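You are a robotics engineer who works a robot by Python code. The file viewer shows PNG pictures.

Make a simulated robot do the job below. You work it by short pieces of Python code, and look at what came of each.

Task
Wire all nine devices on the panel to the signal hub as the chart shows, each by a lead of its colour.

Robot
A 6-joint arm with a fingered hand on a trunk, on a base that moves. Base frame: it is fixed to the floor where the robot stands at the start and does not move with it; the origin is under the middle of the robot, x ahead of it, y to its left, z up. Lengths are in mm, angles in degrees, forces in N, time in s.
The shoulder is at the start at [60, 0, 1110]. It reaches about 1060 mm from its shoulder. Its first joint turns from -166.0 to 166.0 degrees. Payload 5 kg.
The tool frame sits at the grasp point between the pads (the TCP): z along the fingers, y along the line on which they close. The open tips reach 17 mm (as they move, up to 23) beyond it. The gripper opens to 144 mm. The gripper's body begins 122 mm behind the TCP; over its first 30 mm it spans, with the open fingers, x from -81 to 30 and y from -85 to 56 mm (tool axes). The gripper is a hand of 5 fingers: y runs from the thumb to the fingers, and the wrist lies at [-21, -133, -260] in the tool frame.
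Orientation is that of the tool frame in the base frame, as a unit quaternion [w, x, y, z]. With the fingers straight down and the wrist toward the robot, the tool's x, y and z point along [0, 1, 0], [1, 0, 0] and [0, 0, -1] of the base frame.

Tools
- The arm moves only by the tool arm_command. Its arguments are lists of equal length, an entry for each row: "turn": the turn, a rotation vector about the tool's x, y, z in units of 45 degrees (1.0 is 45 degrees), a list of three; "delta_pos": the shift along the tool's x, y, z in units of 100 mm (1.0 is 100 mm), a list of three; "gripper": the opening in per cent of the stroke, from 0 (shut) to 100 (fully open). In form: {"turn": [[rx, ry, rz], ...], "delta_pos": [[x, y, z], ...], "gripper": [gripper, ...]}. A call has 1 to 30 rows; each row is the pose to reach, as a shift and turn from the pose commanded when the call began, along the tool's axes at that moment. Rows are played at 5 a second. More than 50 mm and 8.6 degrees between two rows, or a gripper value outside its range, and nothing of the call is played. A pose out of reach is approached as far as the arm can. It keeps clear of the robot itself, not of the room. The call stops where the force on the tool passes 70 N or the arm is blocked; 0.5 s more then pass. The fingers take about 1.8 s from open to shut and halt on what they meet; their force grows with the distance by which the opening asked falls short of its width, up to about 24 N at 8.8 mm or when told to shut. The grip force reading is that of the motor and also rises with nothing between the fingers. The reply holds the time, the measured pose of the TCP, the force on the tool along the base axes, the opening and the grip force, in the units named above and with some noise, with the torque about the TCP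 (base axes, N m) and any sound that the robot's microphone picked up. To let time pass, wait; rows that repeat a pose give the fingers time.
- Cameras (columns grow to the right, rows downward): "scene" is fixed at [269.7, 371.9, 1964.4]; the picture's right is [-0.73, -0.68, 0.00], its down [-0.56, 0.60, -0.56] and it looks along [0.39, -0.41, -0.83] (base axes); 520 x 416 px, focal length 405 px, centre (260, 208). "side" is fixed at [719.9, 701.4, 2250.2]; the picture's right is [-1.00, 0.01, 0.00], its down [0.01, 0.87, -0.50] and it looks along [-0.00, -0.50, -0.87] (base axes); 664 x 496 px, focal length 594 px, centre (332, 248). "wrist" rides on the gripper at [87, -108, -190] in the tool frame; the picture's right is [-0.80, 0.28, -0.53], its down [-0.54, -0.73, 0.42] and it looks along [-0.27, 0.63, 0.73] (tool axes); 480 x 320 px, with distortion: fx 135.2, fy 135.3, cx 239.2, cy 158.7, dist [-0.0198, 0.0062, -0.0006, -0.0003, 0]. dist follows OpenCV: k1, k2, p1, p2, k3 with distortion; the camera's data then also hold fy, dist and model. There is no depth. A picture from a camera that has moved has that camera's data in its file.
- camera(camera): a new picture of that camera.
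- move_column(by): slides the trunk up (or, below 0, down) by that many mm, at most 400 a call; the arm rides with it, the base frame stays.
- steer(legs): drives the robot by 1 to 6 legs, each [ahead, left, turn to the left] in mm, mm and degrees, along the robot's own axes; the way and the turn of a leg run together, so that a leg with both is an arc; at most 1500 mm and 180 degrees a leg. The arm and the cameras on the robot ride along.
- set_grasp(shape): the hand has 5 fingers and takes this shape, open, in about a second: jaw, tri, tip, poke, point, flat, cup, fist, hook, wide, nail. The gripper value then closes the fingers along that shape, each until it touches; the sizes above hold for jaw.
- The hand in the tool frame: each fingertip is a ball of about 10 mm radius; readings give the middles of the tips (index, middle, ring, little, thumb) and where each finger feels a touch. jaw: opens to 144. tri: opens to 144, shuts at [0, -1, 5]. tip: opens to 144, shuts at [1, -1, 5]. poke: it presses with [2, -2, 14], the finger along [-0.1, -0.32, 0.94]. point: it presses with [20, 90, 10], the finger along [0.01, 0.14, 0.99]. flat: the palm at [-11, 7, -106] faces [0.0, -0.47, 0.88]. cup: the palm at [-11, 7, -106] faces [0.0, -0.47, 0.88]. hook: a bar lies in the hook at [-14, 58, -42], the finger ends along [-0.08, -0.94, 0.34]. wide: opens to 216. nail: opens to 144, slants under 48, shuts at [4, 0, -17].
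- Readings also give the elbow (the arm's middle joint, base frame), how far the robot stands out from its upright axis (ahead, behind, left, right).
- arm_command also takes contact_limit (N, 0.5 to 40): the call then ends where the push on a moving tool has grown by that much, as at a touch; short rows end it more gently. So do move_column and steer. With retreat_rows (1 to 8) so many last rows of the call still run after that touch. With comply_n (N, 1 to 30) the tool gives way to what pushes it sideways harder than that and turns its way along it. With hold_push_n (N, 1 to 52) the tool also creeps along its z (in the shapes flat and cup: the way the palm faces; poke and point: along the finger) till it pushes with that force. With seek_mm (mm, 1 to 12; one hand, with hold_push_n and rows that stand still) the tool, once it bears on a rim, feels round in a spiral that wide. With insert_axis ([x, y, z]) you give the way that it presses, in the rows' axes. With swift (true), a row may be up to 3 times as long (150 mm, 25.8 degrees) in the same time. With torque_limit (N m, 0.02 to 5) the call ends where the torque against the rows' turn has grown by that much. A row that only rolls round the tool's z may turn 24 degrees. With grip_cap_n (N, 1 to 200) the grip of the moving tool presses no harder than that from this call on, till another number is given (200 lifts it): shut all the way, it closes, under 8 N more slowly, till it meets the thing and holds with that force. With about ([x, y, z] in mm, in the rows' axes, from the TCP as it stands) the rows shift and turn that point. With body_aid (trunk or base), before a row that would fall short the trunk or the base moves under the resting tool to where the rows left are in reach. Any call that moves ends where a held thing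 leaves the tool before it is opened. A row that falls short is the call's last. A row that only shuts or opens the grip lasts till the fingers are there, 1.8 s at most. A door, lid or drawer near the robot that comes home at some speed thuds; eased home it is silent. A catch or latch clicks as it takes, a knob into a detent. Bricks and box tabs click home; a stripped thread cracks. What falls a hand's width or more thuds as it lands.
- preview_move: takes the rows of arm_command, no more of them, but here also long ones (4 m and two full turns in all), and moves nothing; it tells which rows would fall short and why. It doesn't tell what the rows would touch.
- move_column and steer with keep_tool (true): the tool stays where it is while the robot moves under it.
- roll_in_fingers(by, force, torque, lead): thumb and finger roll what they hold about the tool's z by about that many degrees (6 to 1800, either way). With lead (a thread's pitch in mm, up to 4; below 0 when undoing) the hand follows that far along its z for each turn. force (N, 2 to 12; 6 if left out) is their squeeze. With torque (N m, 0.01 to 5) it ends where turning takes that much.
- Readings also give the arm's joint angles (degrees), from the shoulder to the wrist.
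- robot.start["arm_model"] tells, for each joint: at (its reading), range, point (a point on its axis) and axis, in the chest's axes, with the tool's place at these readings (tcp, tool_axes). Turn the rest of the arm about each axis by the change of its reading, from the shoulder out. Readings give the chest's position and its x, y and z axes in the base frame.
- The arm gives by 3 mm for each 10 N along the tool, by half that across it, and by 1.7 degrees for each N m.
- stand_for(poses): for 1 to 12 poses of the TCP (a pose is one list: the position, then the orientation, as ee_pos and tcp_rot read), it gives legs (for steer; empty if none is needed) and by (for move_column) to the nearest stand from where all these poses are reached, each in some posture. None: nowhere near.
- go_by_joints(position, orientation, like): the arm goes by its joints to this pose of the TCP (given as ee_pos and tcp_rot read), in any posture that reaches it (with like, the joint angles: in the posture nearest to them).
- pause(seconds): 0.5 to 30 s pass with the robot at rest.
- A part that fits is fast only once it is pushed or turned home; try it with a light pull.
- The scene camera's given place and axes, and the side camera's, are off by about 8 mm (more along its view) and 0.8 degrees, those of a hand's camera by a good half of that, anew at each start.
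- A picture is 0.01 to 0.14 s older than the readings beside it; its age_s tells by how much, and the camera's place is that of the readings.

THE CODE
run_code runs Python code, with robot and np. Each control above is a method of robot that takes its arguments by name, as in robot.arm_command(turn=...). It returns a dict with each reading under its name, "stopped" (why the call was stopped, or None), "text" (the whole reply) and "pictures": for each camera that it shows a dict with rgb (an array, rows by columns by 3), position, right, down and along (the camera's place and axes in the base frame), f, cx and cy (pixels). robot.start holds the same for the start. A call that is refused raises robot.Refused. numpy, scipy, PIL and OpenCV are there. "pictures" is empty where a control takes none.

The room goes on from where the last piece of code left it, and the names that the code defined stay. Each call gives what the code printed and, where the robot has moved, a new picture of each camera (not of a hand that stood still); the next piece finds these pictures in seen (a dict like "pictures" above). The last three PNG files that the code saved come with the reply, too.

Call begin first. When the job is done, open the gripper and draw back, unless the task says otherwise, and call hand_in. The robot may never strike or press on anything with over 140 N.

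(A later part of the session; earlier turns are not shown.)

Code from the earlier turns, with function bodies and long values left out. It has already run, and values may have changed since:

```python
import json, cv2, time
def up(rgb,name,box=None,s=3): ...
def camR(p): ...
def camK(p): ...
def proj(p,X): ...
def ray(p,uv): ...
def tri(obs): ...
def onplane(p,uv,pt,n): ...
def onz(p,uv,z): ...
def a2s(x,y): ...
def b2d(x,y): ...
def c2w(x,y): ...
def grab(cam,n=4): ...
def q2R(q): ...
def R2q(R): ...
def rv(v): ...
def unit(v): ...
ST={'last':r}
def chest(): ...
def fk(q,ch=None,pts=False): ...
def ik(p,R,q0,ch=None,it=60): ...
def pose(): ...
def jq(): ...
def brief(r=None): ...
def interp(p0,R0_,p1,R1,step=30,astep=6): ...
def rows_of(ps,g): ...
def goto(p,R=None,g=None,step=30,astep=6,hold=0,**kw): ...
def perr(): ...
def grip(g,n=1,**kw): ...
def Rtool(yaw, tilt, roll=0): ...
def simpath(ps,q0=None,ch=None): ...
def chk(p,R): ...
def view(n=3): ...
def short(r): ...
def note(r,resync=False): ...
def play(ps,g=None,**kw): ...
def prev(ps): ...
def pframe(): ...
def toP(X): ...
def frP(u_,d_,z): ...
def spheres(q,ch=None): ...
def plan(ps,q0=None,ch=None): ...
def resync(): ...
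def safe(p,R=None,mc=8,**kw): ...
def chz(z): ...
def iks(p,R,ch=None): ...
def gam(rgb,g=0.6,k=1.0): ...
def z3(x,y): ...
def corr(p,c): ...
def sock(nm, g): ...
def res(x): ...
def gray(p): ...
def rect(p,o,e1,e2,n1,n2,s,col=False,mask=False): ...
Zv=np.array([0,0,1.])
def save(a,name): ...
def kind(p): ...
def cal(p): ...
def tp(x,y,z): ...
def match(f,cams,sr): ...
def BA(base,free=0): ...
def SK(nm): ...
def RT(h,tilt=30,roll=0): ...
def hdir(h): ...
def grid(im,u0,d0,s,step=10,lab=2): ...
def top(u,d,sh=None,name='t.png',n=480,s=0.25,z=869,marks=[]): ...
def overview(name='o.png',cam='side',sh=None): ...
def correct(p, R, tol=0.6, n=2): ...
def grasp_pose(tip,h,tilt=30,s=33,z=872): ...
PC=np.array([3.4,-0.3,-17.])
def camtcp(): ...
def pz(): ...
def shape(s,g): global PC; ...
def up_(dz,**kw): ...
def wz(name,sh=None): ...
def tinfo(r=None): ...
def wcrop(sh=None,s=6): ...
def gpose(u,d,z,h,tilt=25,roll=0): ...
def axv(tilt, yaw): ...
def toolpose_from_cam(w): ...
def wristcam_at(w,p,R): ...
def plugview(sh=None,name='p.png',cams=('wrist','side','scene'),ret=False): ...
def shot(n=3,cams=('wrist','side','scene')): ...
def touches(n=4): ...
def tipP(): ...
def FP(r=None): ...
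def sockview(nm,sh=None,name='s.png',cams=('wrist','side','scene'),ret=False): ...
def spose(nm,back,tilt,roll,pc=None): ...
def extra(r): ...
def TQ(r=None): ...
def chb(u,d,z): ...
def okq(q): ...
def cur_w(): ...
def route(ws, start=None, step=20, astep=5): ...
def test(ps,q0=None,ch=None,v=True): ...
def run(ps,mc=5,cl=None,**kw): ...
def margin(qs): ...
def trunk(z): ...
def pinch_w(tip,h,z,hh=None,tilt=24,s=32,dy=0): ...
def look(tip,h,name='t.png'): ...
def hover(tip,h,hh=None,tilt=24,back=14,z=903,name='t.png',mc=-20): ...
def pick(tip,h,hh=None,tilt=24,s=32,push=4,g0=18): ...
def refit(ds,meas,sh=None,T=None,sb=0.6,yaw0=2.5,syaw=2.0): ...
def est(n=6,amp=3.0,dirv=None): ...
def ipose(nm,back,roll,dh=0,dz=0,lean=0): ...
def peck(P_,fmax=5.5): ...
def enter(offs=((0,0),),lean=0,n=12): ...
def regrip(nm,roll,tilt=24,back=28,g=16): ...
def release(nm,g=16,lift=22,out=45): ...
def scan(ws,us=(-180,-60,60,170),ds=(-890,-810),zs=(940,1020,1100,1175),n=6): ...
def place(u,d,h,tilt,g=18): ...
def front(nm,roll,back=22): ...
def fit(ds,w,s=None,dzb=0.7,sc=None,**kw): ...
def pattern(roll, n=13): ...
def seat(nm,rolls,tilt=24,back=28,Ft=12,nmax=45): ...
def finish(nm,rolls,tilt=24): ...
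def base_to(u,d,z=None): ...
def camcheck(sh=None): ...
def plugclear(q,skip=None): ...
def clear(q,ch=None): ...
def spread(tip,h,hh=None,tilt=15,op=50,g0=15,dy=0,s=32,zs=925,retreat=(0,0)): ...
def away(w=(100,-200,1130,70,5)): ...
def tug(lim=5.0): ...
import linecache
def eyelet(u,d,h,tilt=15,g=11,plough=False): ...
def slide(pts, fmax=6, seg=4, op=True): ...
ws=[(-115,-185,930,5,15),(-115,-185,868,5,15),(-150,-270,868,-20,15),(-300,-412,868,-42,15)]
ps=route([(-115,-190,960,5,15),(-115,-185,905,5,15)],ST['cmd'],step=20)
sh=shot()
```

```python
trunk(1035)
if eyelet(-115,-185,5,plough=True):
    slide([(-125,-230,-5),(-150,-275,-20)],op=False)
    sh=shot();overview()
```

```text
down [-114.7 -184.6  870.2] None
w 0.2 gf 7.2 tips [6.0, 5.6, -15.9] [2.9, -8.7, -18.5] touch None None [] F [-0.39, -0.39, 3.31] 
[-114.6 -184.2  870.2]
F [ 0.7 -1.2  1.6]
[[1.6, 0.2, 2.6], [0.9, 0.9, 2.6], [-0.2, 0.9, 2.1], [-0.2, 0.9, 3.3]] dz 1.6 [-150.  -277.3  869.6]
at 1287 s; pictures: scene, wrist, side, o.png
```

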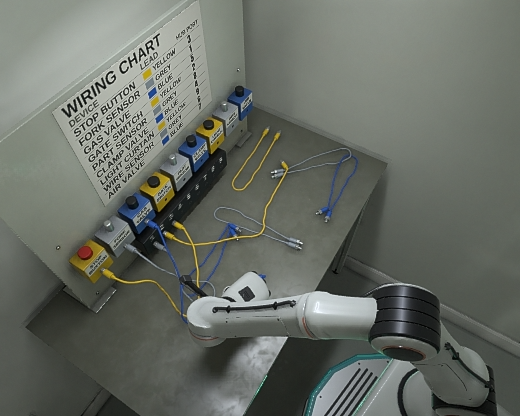

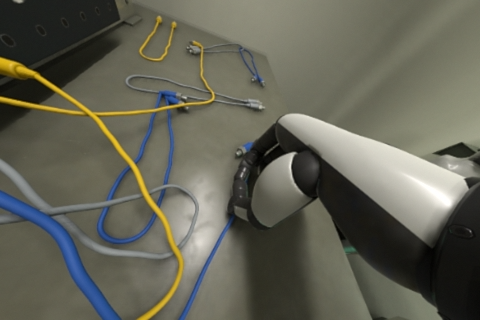

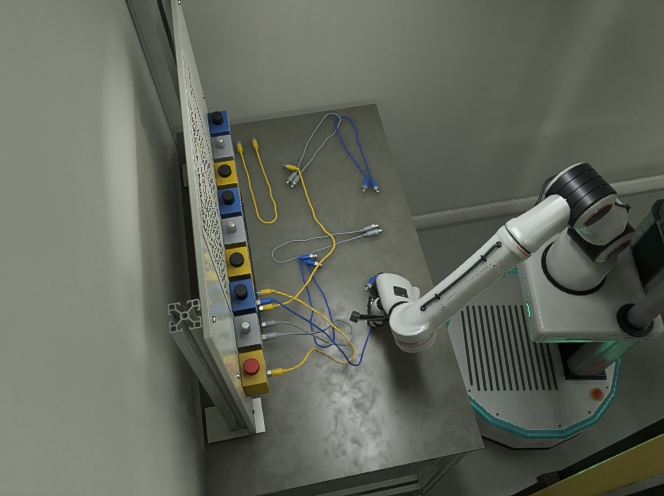

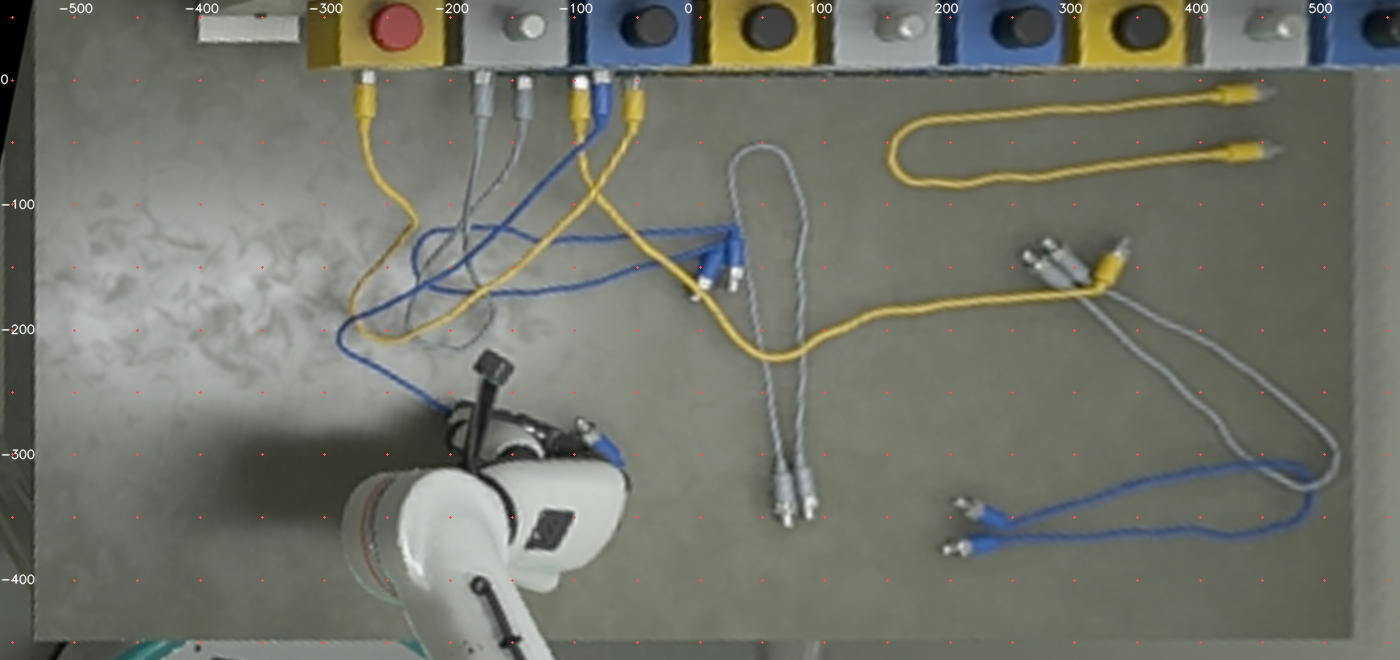

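```python
up_(40,step=8);grip(18)
tip=(192,-375);h=92
ws=[pinch_w(tip,h,925,None,20,40),pinch_w(tip,h,868,None,20,30)]
o=scan(ws,us=(-145,-64,60,170),ds=(-950,-890,-813),zs=(960,1035,1110,1175),n=8)
sh=shot();top(220,-360)
```

```text
(51, -145, -950, 960, [40.0, 31.0, 78.0, 22.0, 80.0, -85.0], [40.0, 33.0, 84.0, 27.0, 73.0, -88.0])
(49, -145, -950, 1175, [40.0, 47.0, 85.0, 38.0, 61.0, -99.0], [40.0, 52.0, 86.0, 43.0, 57.0, -104.0])
(49, -145, -950, 1175, [40.0, 47.0, 85.0, -109.0, -61.0, 114.0], [40.0, 52.0, 86.0, -106.0, -57.0, 107.0])
(48, -145, -950, 1110, [40.0, 41.0, 85.0, 33.0, 66.0, -95.0], [40.0, 45.0, 87.0, 38.0, 61.0, -99.0])
(48, -145, -950, 1035, [40.0, 35.0, 83.0, 27.0, 72.0, -90.0], [40.0, 38.0, 87.0, 33.0, 66.0, -93.0])
(45, -145, -950, 1110, [40.0, 41.0, 85.0, -111.0, -66.0, 121.0], [40.0, 45.0, 87.0, -109.0, -61.0, 114.0])
(42, -145, -890, 960, [45.0, 25.0, 87.0, 22.0, 81.0, -91.0], [44.0, 27.0, 93.0, 27.0, 74.0, -95.0])
(41, -145, -890, 1175, [45.0, 42.0, 94.0, -108.0, -62.0, 108.0], [44.0, 47.0, 94.0, -105.0, -58.0, 100.0])
at 1290 s; pictures: scene, wrist, side, t.png
```

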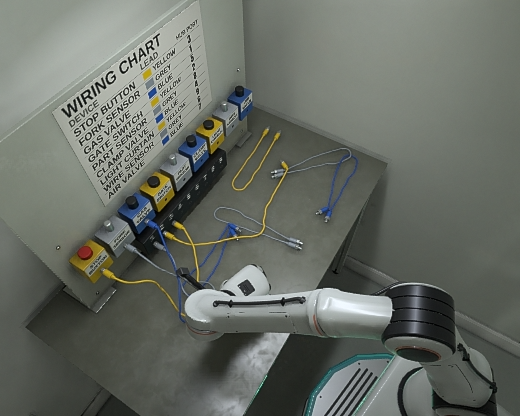

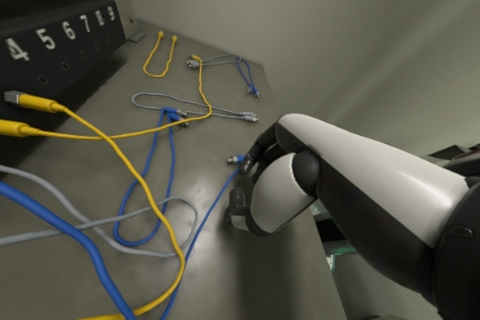

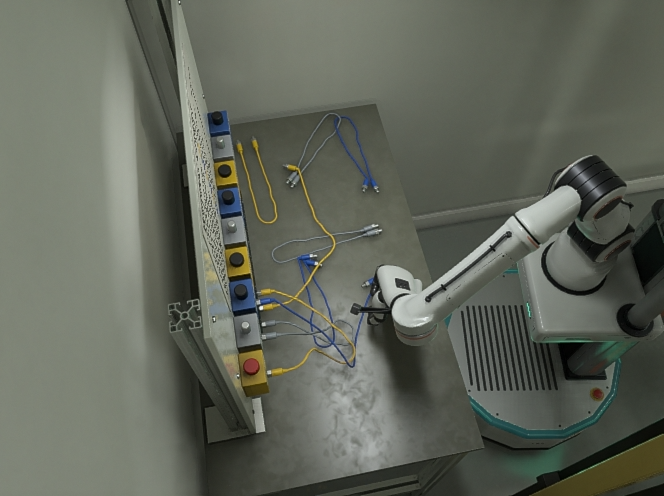

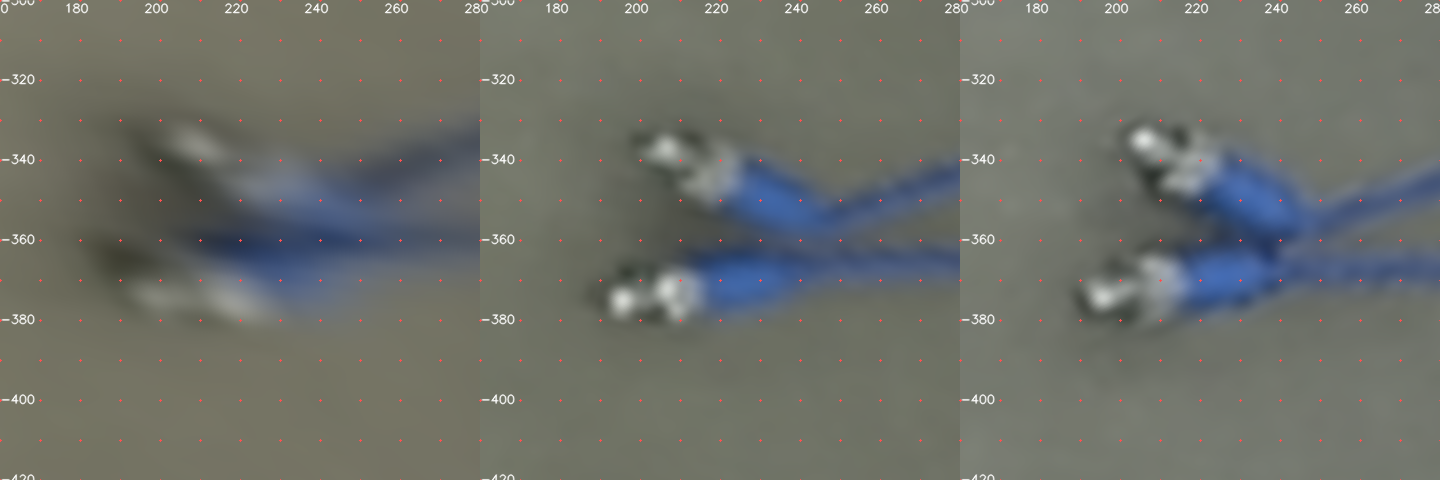

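```python
tip=(193,-375);h=98
w=pinch_w(tip,h,930,None,15,24)
ps=route([(-140,-280,960,-15,15),(100,-330,990,50,12),(w[0],w[1],960,h,15),w],ST['cmd'],step=20,astep=5)
qs,ok,c=test(ps)
if ok:
    run(ps)
    spread(tip,h,tilt=15,op=50,s=22)
    hover(tip,h,tilt=20)
```

```text
err 0.0 step 20 {'table': 65, 'dev': 191, 'hub': 235, 'chart': 237, 'wall': 169, 'back': 340, 'plugs': 152, 'fence': 312} 
   min [ -29.   -4.   92.  -66.   25. -100.] max [ 43.  27. 125.  33.  89. 122.] end [  43.   27.   94.   26.   72. -100.]
spread None None [ 212.9 -371.1  874.4]
69.8 None [-0.4, 0.7, -0.1]
at 1322 s; pictures: scene, wrist, side, t.png
```

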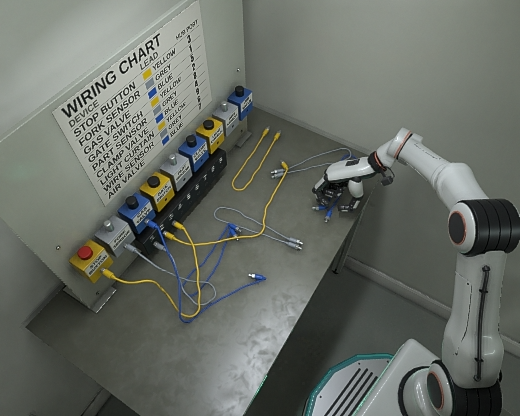

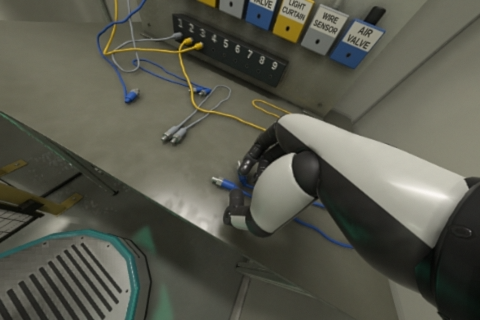

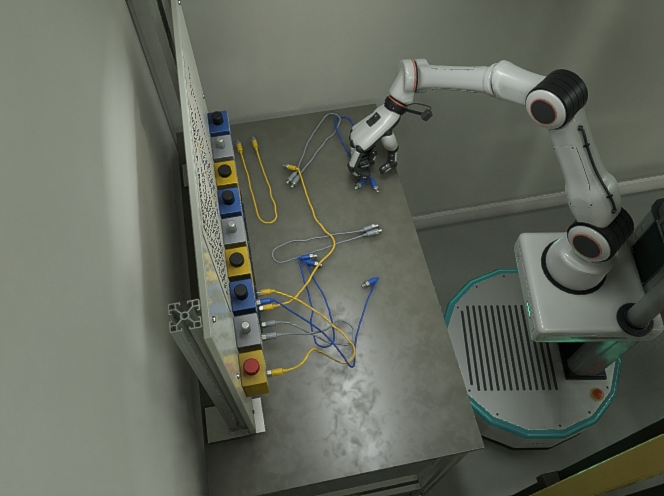

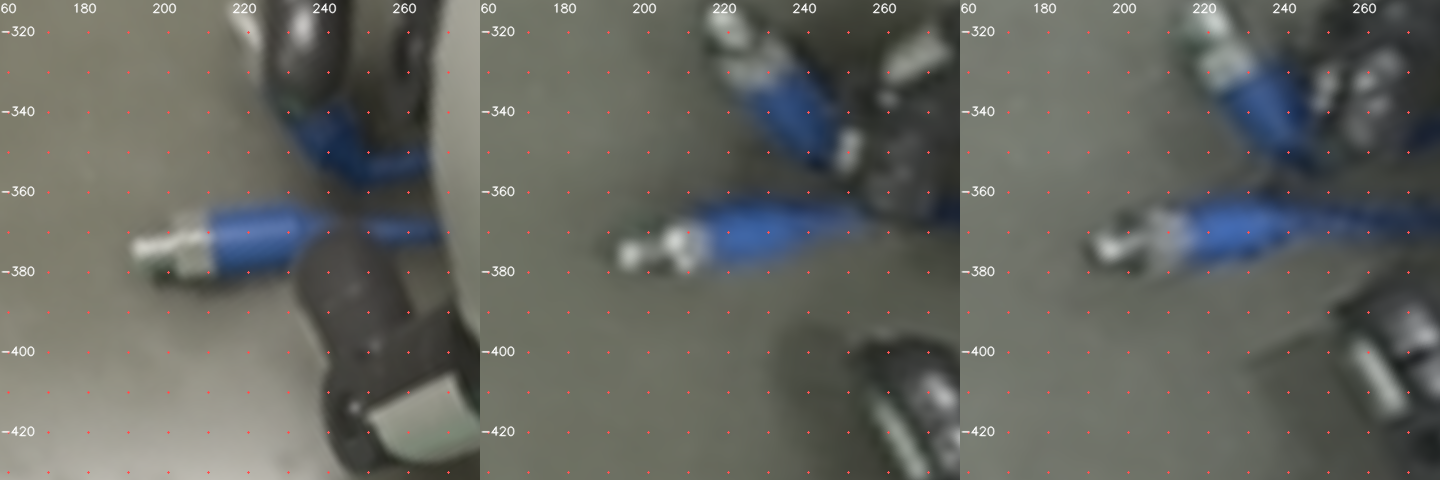

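```python
tip=(192,-375);h=97
spread(tip,h,tilt=15,op=55,s=36)
hover(tip,h,tilt=20)
```

```text
spread None None [ 229.4 -371.2  874.5]
78.1 None [0.0, -0.2, 0.1]
at 1347 s; pictures: scene, wrist, side, t.png
```

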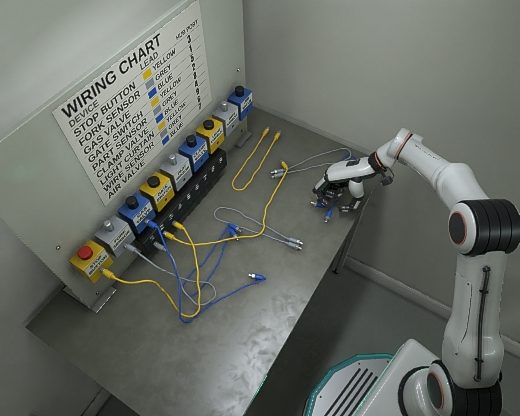

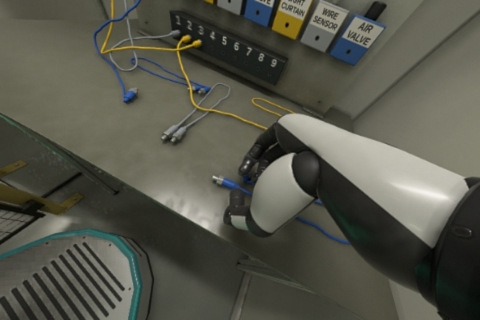

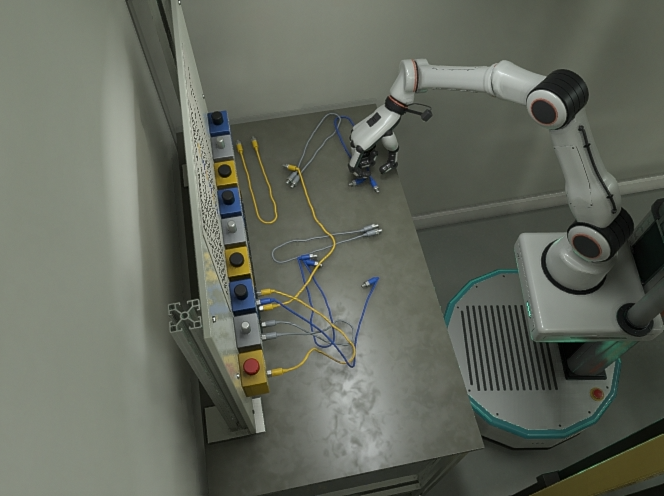

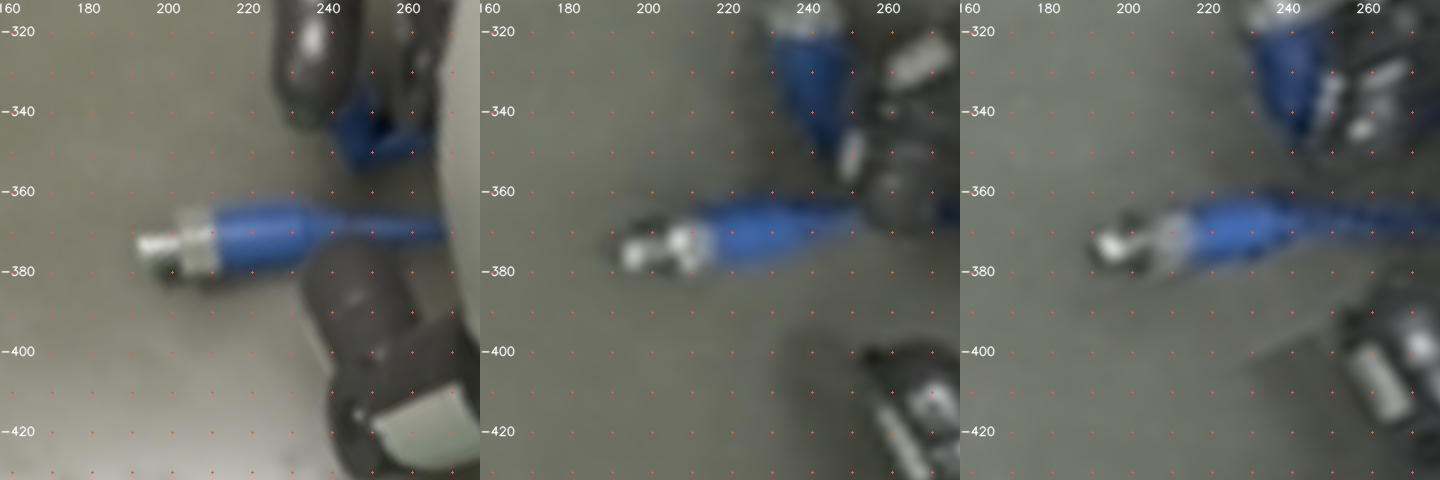

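```python
ok=pick((192,-374.7),97,tilt=21,s=30)
print(ok)
if ok:
    r=grip(0,3,grip_cap_n=16);tinfo();up_(25,step=6,hold=1);sh=shot(4);plugview()
    ps=route([(200,-370,960,97,21),(100,-330,1000,55,10),(20,-260,1000,15,18,10),(-40,-180,975,0,21,25),(-40,-110,945,0,21,33)],ST['cmd'],step=14,astep=4)
    qs,ok,c=test(ps)
```

```text
down [[-3.2, 16.2, -6.2], None, None, None, [-2.8, -16.6, -5.9]] [ 222.4 -370.1  871.9]
w 11.0 gf 6.9 tips [4.9, 13.1, -15.9] [3.4, -17.9, -18.6] touch [4.0, 6.0, -14.2] [1.4, -11.7, -13.0] [] F [-0.16, 0.19, 2.6] 
w 7.1 gf 10.4 tips [5.2, 13.4, -15.9] [3.9, -16.8, -18.2] touch [4.2, 4.8, -15.4] [2.9, -7.7, -14.7] [] F [-0.06, 0.01, -0.17] 
True
w 6.7 gf 7.1 tips [4.0, 13.4, -14.7] [3.9, -16.8, -18.2] touch [3.8, 5.3, -14.4] [3.5, -7.6, -15.0] [] F [-0.43, -0.2, -0.22] 
err 0.0 step 15 {'table': 59, 'dev': 91, 'hub': 101, 'chart': 123, 'wall': 148, 'back': 226, 'plugs': 65, 'fence': 423} 
   min [ -4.  -2.  80. -40.  29. -99.] max [ 44.  32. 119.  34.  79.  87.] end [ -1.  32.  80. -20.  60.  79.]
at 1363 s; pictures: scene, wrist, side, p.png
```

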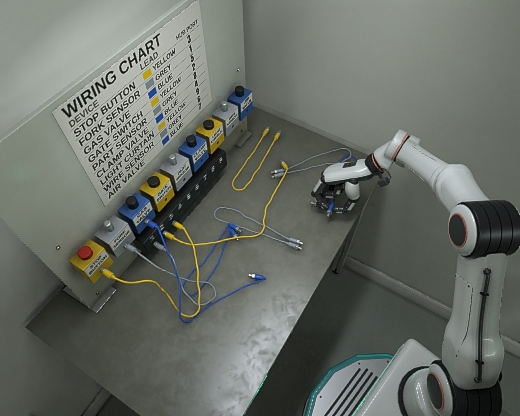

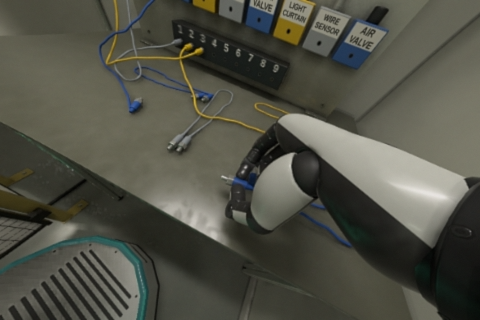

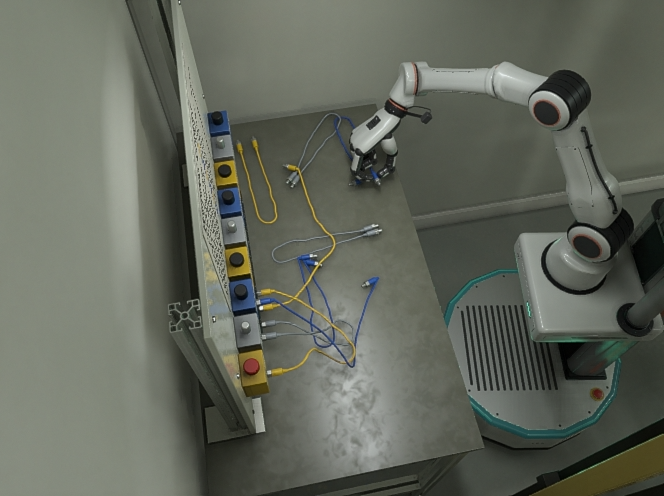

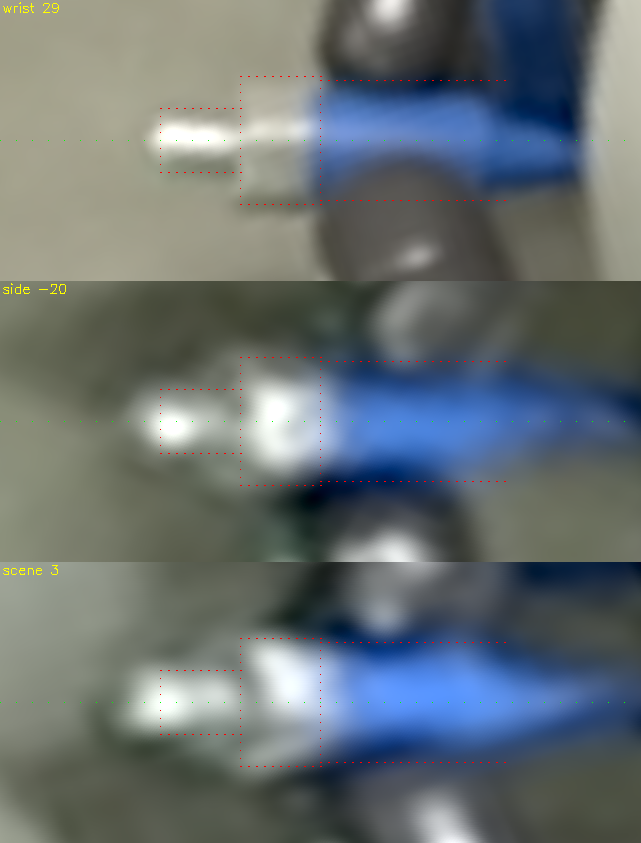

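```python
r=grip(0,4,grip_cap_n=16);tinfo()
for rl in (33,45,58):
    p,R=ipose('h4',-5,rl);q,e=ik(p,R,qs[-1]);print(rl,q.round(),round(e,1),{k:round(v) for k,v in clear(q).items()})
run(ps);tinfo();front('h4',33)
```

```text
w 6.1 gf 7.4 tips [4.0, 13.4, -14.7] [3.9, -16.8, -18.2] touch [3.8, 5.4, -14.3] [3.2, -8.0, -15.3] [] F [0.02, -0.35, -0.35] 
33 [ -3.  51.   0.  49. -26.  76.  76.] 0.0 {'table': 45, 'dev': 5, 'hub': 14, 'chart': 29, 'wall': 485, 'back': 132, 'plugs': 17, 'fence': 437}
45 [  2.  54.   0.  45. -14.  81.  68.] 0.0 {'table': 36, 'dev': -1, 'hub': 14, 'chart': 29, 'wall': 471, 'back': 132, 'plugs': 25, 'fence': 449}
58 [ 6. 59.  0. 40. -3. 88. 60.] 0.0 {'table': 23, 'dev': -10, 'hub': 14, 'chart': 29, 'wall': 415, 'back': 132, 'plugs': 33, 'fence': 462}
w 6.8 gf 7.4 tips [5.0, 11.7, -16.7] [4.0, -16.2, -18.5] touch [3.6, 5.5, -13.4] [3.4, -8.6, -13.8] [] F [-0.5, -0.8, -0.4] 
touch [[4.0, 4.9, -13.3], [4.3, -7.7, -14.1]] w 6.3
t 1383.1 p [851.5, 29.1, 916.8] F [-0.3, -0.8, -0.1] w 6.3 gf 6.9 q [-2.4, 44.9, 0.0, 60.0, -24.4, 70.9, 78.4]  {'mean force': [0.15, -0.14, -0.35], 'touch': [[3.6, 5.1, -13.3], None, None, None, [4.0, -7.8, -13.9]]}
at 1384 s; pictures: scene, wrist, side, p.png
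```

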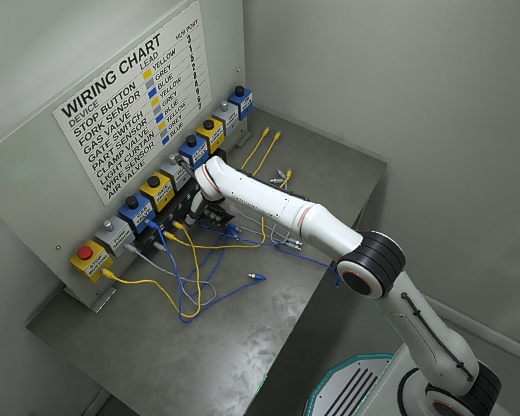

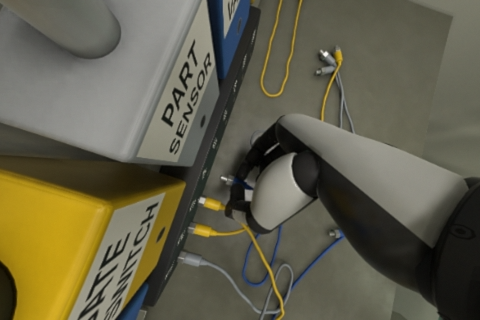

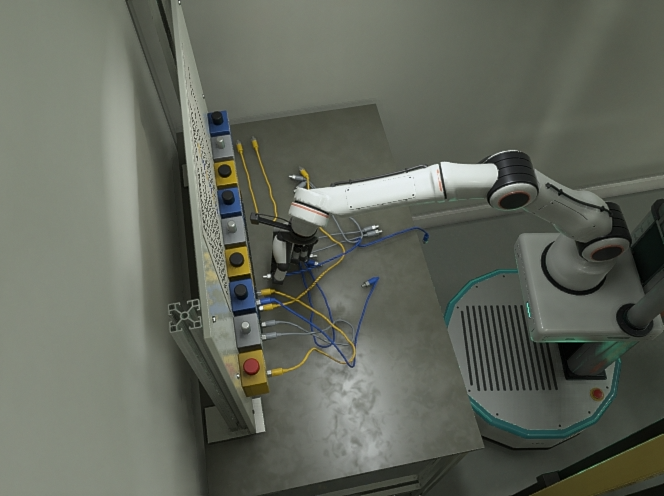

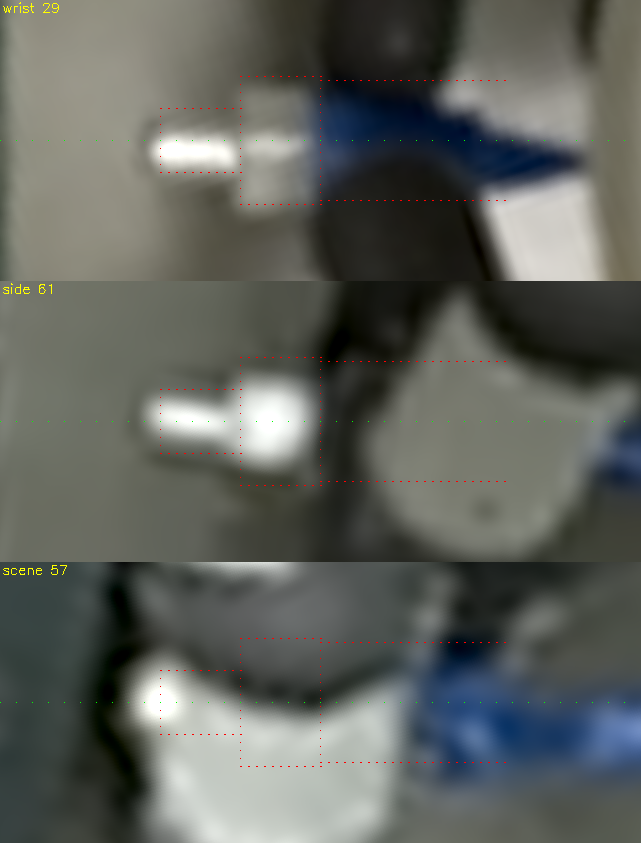

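```python
up(gam(ST['shot']['side']['rgb'],.8),'a.png',(330,170,490,300),6)
ps=route([(-40,-110,945,0,21,33),(-25,-150,1150,0,21,20),(10,-230,1300,0,21,10),(40,-330,1420,0,21,0),(40,-340,1490,0,21,0)],ST['cmd'],step=12,astep=4)
for z in (1035,1175):
    print(z);test(ps,ch=chb(-145,-890,z))
trunk(1175)
ps=route([(-40,-110,945,0,21,33),(-25,-150,1150,0,21,20),(0,-200,1250,0,21,10)],ST['cmd'],step=12,astep=4)
run(ps);tinfo();sh=shot();overview()
```

```text
1035
err 9.2 step 10 {'table': 48, 'dev': 37, 'hub': 53, 'chart': 70, 'wall': 435, 'back': 173, 'fence': 419} 
   min [ -5.   5.  22. -93.  60.  13.] max [ -1.  43.  79. -20. 142.  78.] end [ -4.  17.  23. -90. 140.  15.]
1175
err 0.0 step 19 {'table': 48, 'dev': 37, 'hub': 53, 'chart': 70, 'wall': 435, 'back': 173, 'fence': 415} 
   min [ -5.  -7.  69. -67.  42.  53.] max [ -1.  51.  88. -16. 104.  88.] end [ -4.  -5.  74. -67. 104.  53.]
w 5.8 gf 6.9 tips [5.5, 12.3, -14.8] [4.0, -16.2, -18.5] touch [4.0, 4.9, -10.1] [3.5, -8.2, -10.8] [] F [0.6, -0.2, -0.7]
at 1394 s; pictures: scene, wrist, side, a.png, o.png
```

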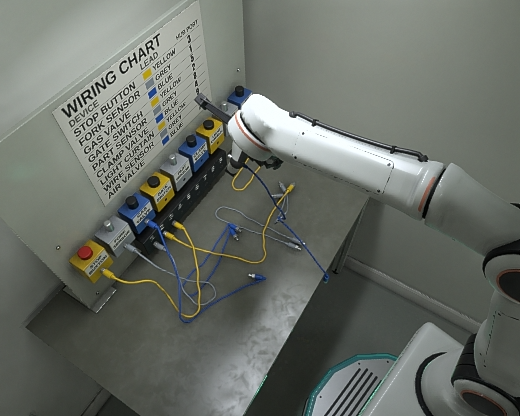

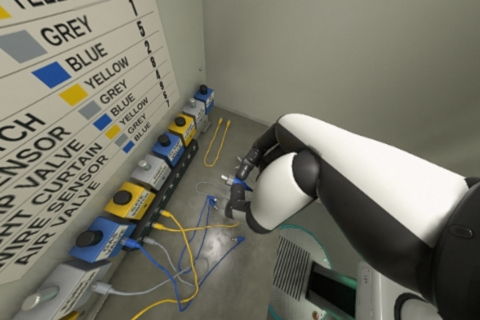

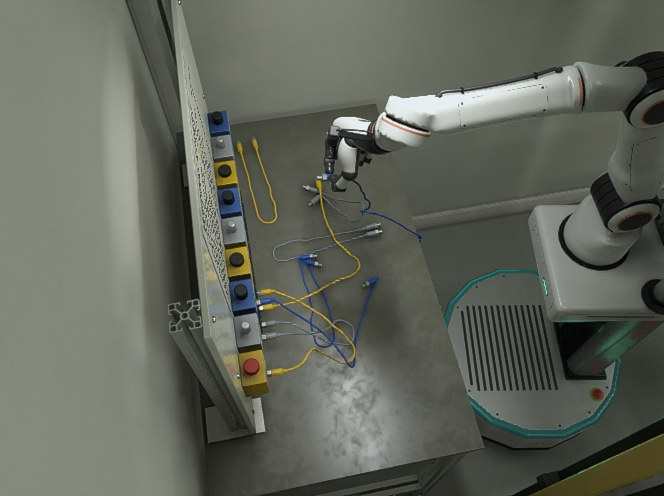

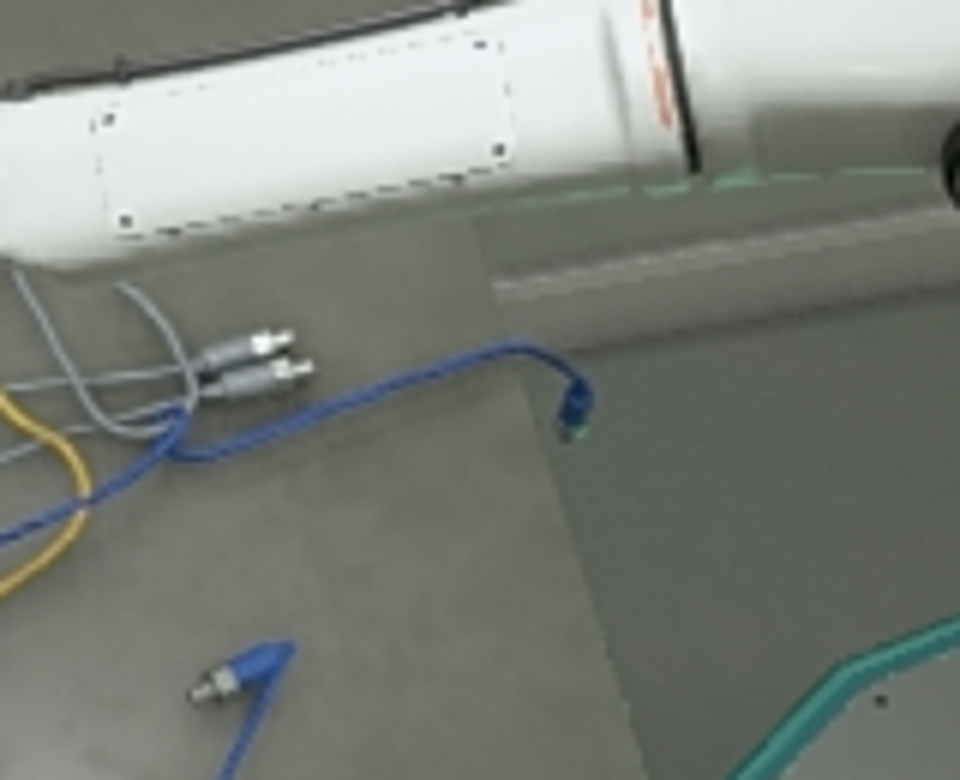

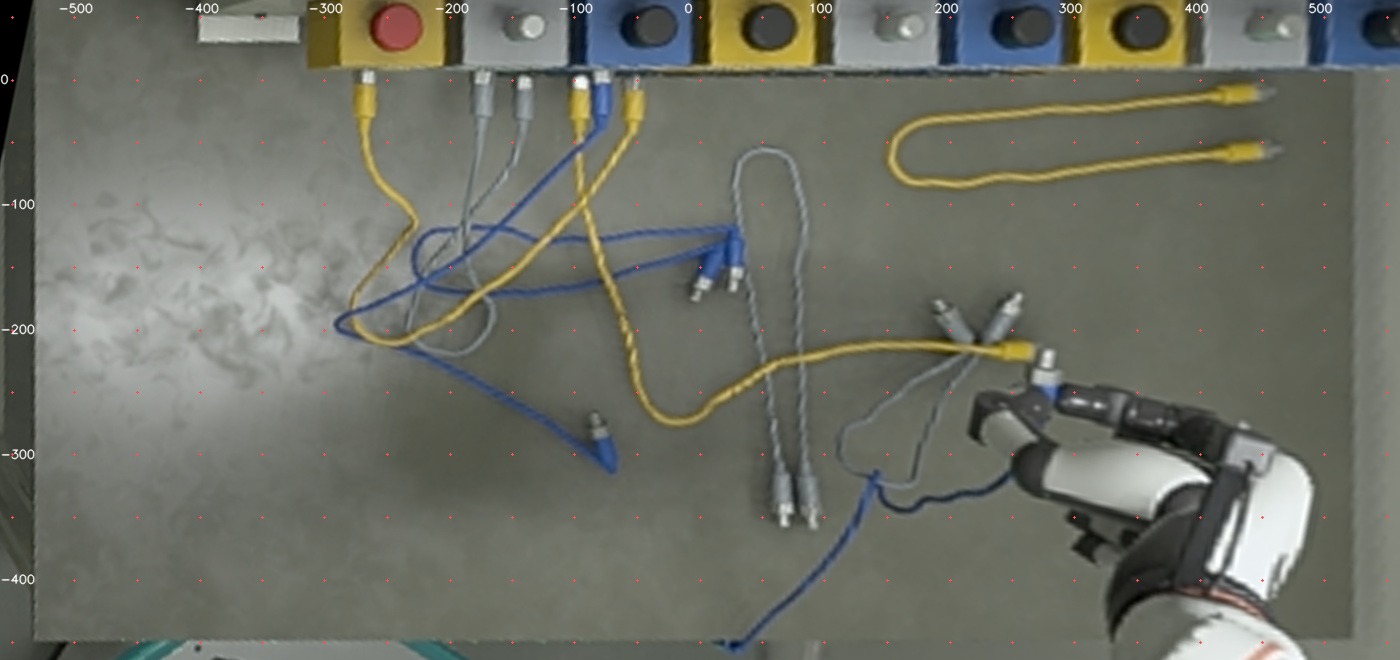

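```python
sh=shot(8)
def crop(c,box,s): 
    im=gam(sh[c]['rgb'],.8)[box[1]:box[3],box[0]:box[2]];return cv2.resize(np.clip(im,0,255).astype(np.uint8),None,fx=s,fy=s,interpolation=cv2.INTER_CUBIC)
save(np.hstack([crop('scene',(235,160,345,290),7),crop('side',(295,150,435,280),7)]),'a.png')
print(pz(),FP())
```

```text
[  -0.9 -200.2 1249.9] [-0.1 -0.3 -0.4]
at 1395 s; pictures: scene, wrist, side, a.png
```

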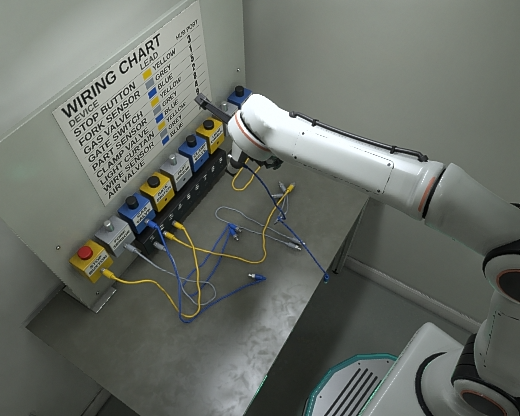

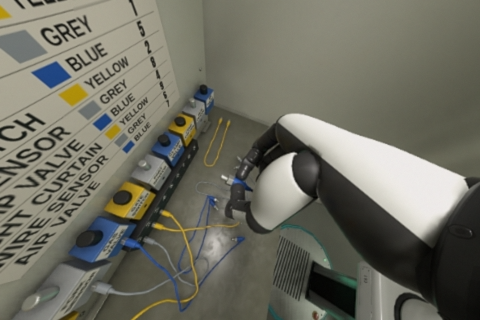

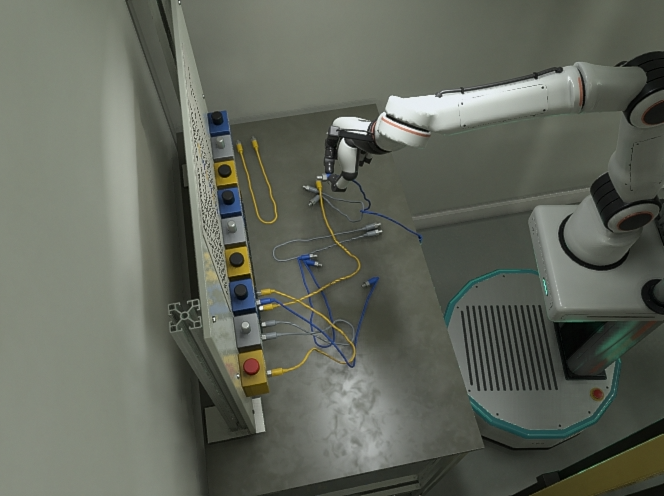

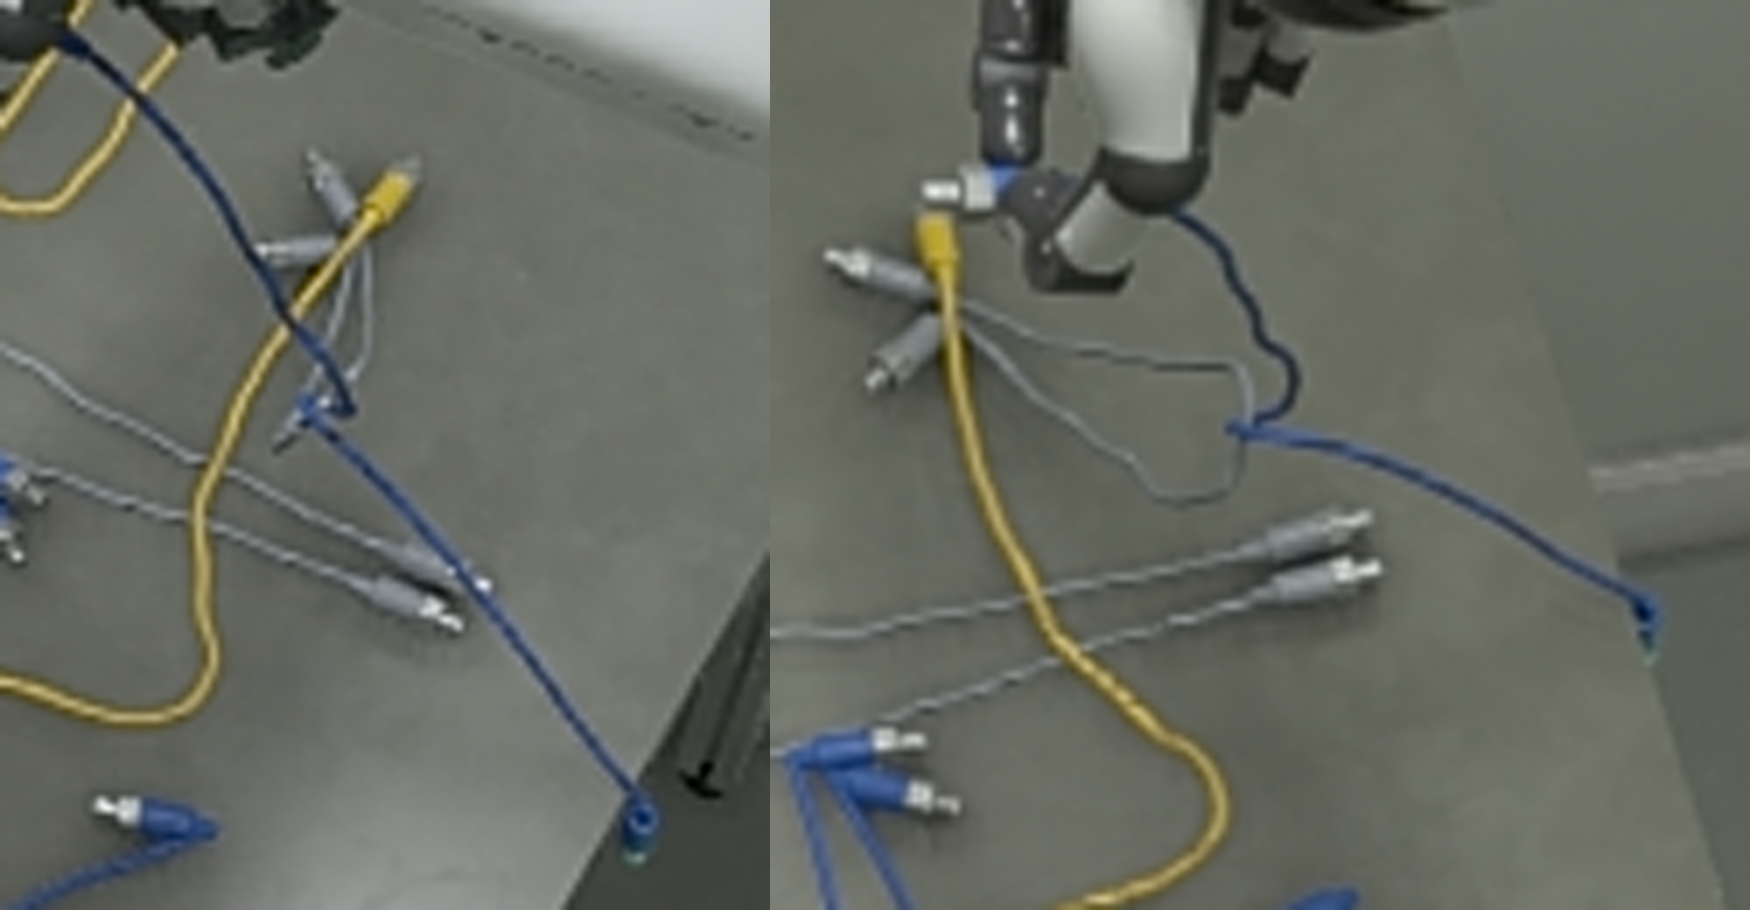

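```python
def ray(cm,x,y): return np.array(cm['position']),unit(np.array(cm['along'])+np.array(cm['right'])*(x-cm['cx'])/cm['f']+np.array(cm['down'])*(y-cm['cy'])/cm['f'])
def tri(a,b,sh=None):
    sh=sh or ST['shot'];A=np.zeros((3,3));B=np.zeros(3)
    for c,xy in (('scene',a),('side',b)):
        o,v=ray(sh[c],*xy);M=np.eye(3)-np.outer(v,v);A+=M;B+=M@o
    return toP(np.linalg.solve(A,B))
print('hook',tri((278.6,217.9),(361.4,211.1)),'plug',tri((326.5,276),(419.5,236)))
def two(name='a.png',b1=(215,120,365,300),b2=(280,100,460,280),s=5):
    global sh
    sh=shot(4);save(np.hstack([crop('scene',b1,s),crop('side',b2,s)]),name)
ps=route([(20,-220,1300,0,21,5),(50,-230,1360,0,21,0)],ST['cmd'],step=7,astep=3)
for i in range(0,len(ps),6):
    run(ps[i:i+6]);print(pz().round(),FP(),ST['last']['gripper_width'])
two()
```

```text
hook [  40.8 -287.1 1022.1] plug [  38.3 -458.3  850.3]
[  12. -215. 1283.] [ 0.5  0.2 -1. ] 5.5
[  29. -225. 1317.] [-0.2  0.1 -1.1] 5.0
[  44. -231. 1355.] [-0.2 -0.2 -0.8] 5.0
[  49. -231. 1359.] [-0.3  0.6 -0.8] 5.0
at 1401 s; pictures: scene, wrist, side, a.png
```

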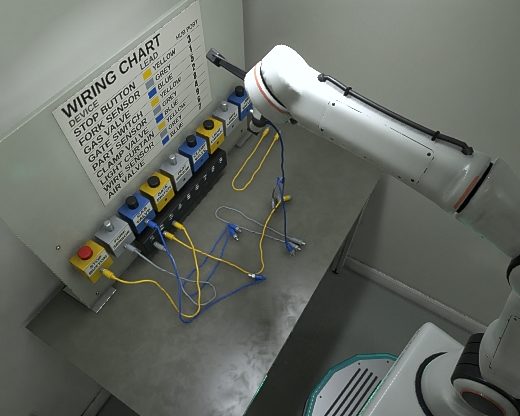

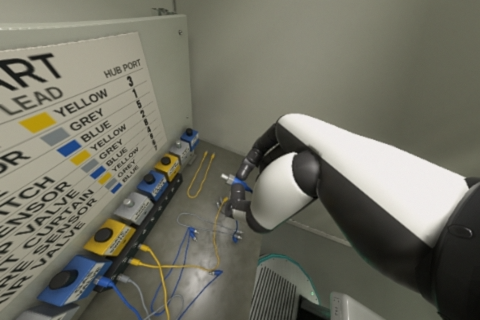

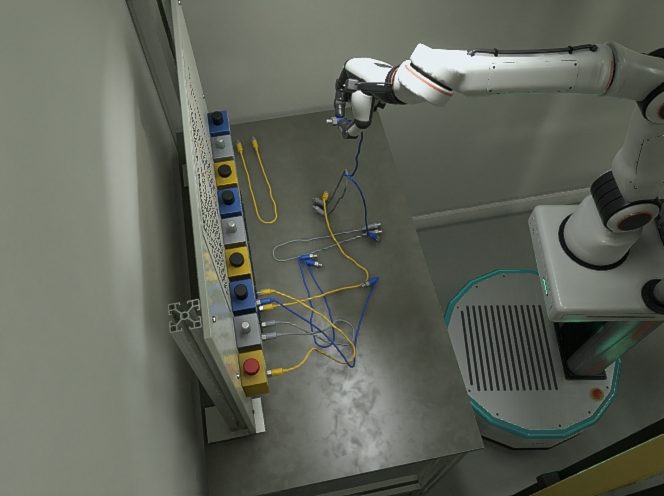

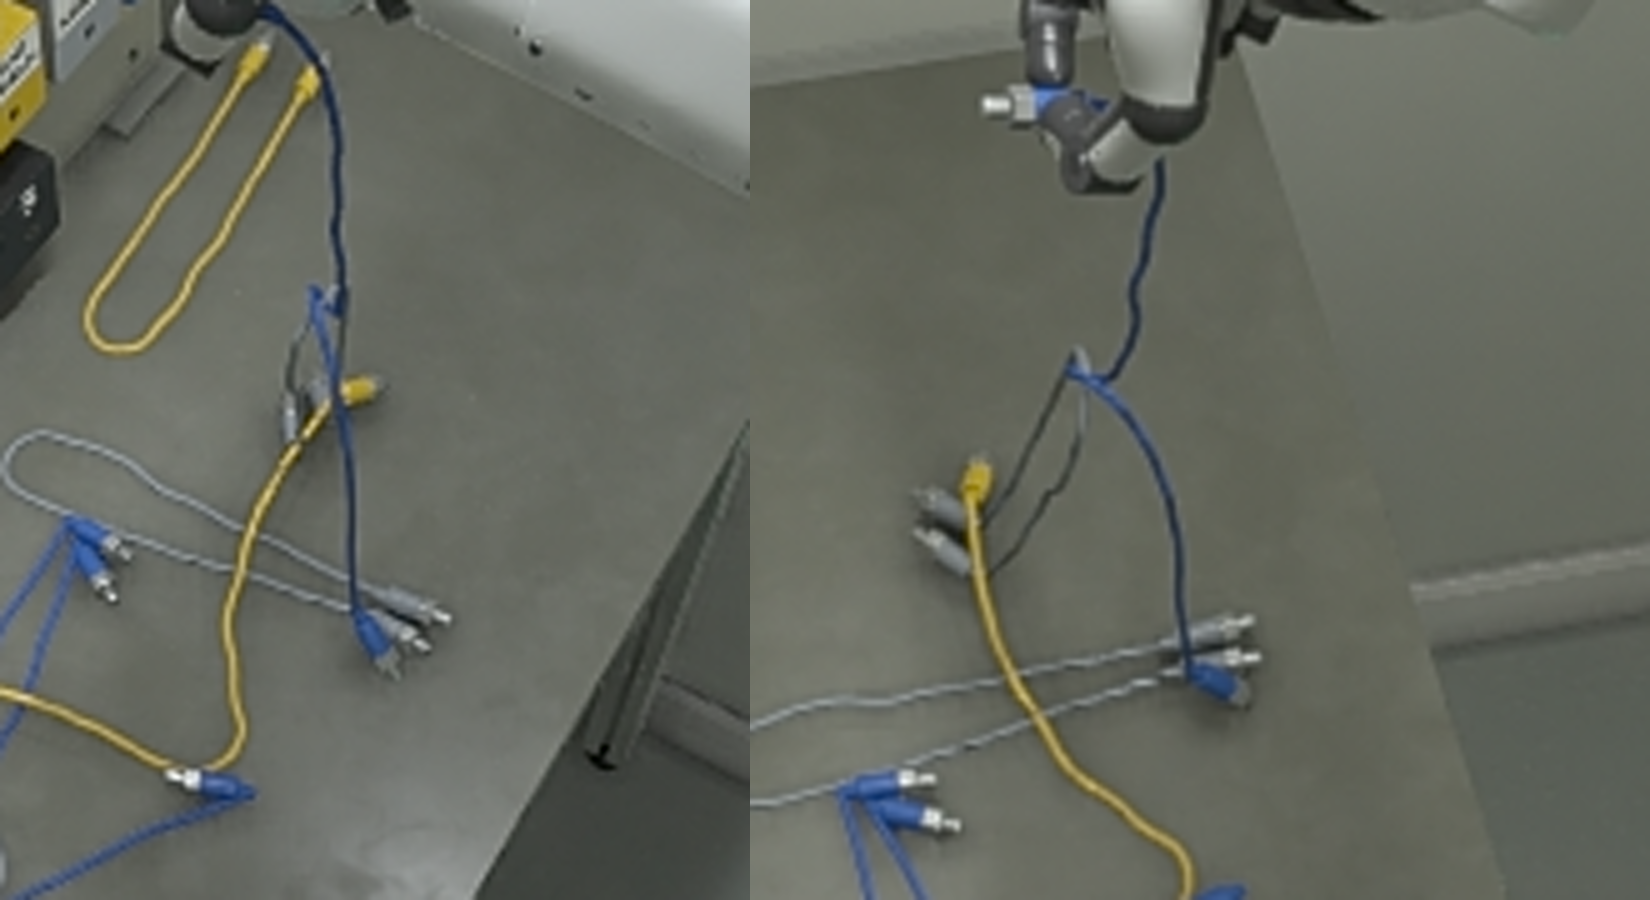

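```python
print('hook',tri((215+315/5,120+292/5),(280+(1072-750)/5,100+368/5)))
tinfo()
ps=route([(90,-260,1410,0,21,0),(110,-270,1450,0,21,0)],ST['cmd'],step=5,astep=3)
test(ps)
for i in range(0,len(ps),6):
    r=run(ps[i:i+6]);print(pz().round(),FP(),ST['last']['gripper_width'],extra(r))
    if i==6: two('b.png',(215,90,365,270),(280,70,460,250))
grip(0,5);two('a.png',(215,90,365,270),(280,70,460,250));tinfo()
```

```text
hook [  90.4 -252.6 1118.5]
w 5.0 gf 16.3 tips [5.5, 12.3, -14.8] [4.0, -16.2, -18.5] touch [0.5, 4.7, -8.8] [0.7, -8.1, -9.2] [] F [0.03, -0.02, -0.8] 
err 0.0 step 1 {'table': 500, 'dev': 335, 'hub': 449, 'chart': 245, 'wall': 365, 'back': 348, 'plugs': 399, 'fence': 421} 
   min [ -4.   5.  69. -61.  85.  55.] max [  3.   7.  80. -60.  93.  71.] end [  3.   6.  69. -60.  93.  55.]
[  64. -244. 1380.] [-0.1 -0.4 -1. ] 5.0 {}
[  81. -255. 1400.] [ 0.5  0.6 -0.5] 5.3 {}
[  94. -265. 1422.] [-0.   0.3 -0.1] 5.3 {}
[ 105. -272. 1446.] [-0.3 -0.  -0.3] 5.3 {}
[ 109. -272. 1450.] [ 0.5  0.9 -0.8] 5.3 {}
w 5.3 gf 16.4 tips [5.5, 12.3, -14.8] [4.0, -16.2, -18.5] touch [0.2, 5.1, -9.5] [1.5, -7.7, -10.2] [] F [0.22, -0.24, -1.09]
at 1413 s; pictures: scene, wrist, side, b.png, a.png
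```

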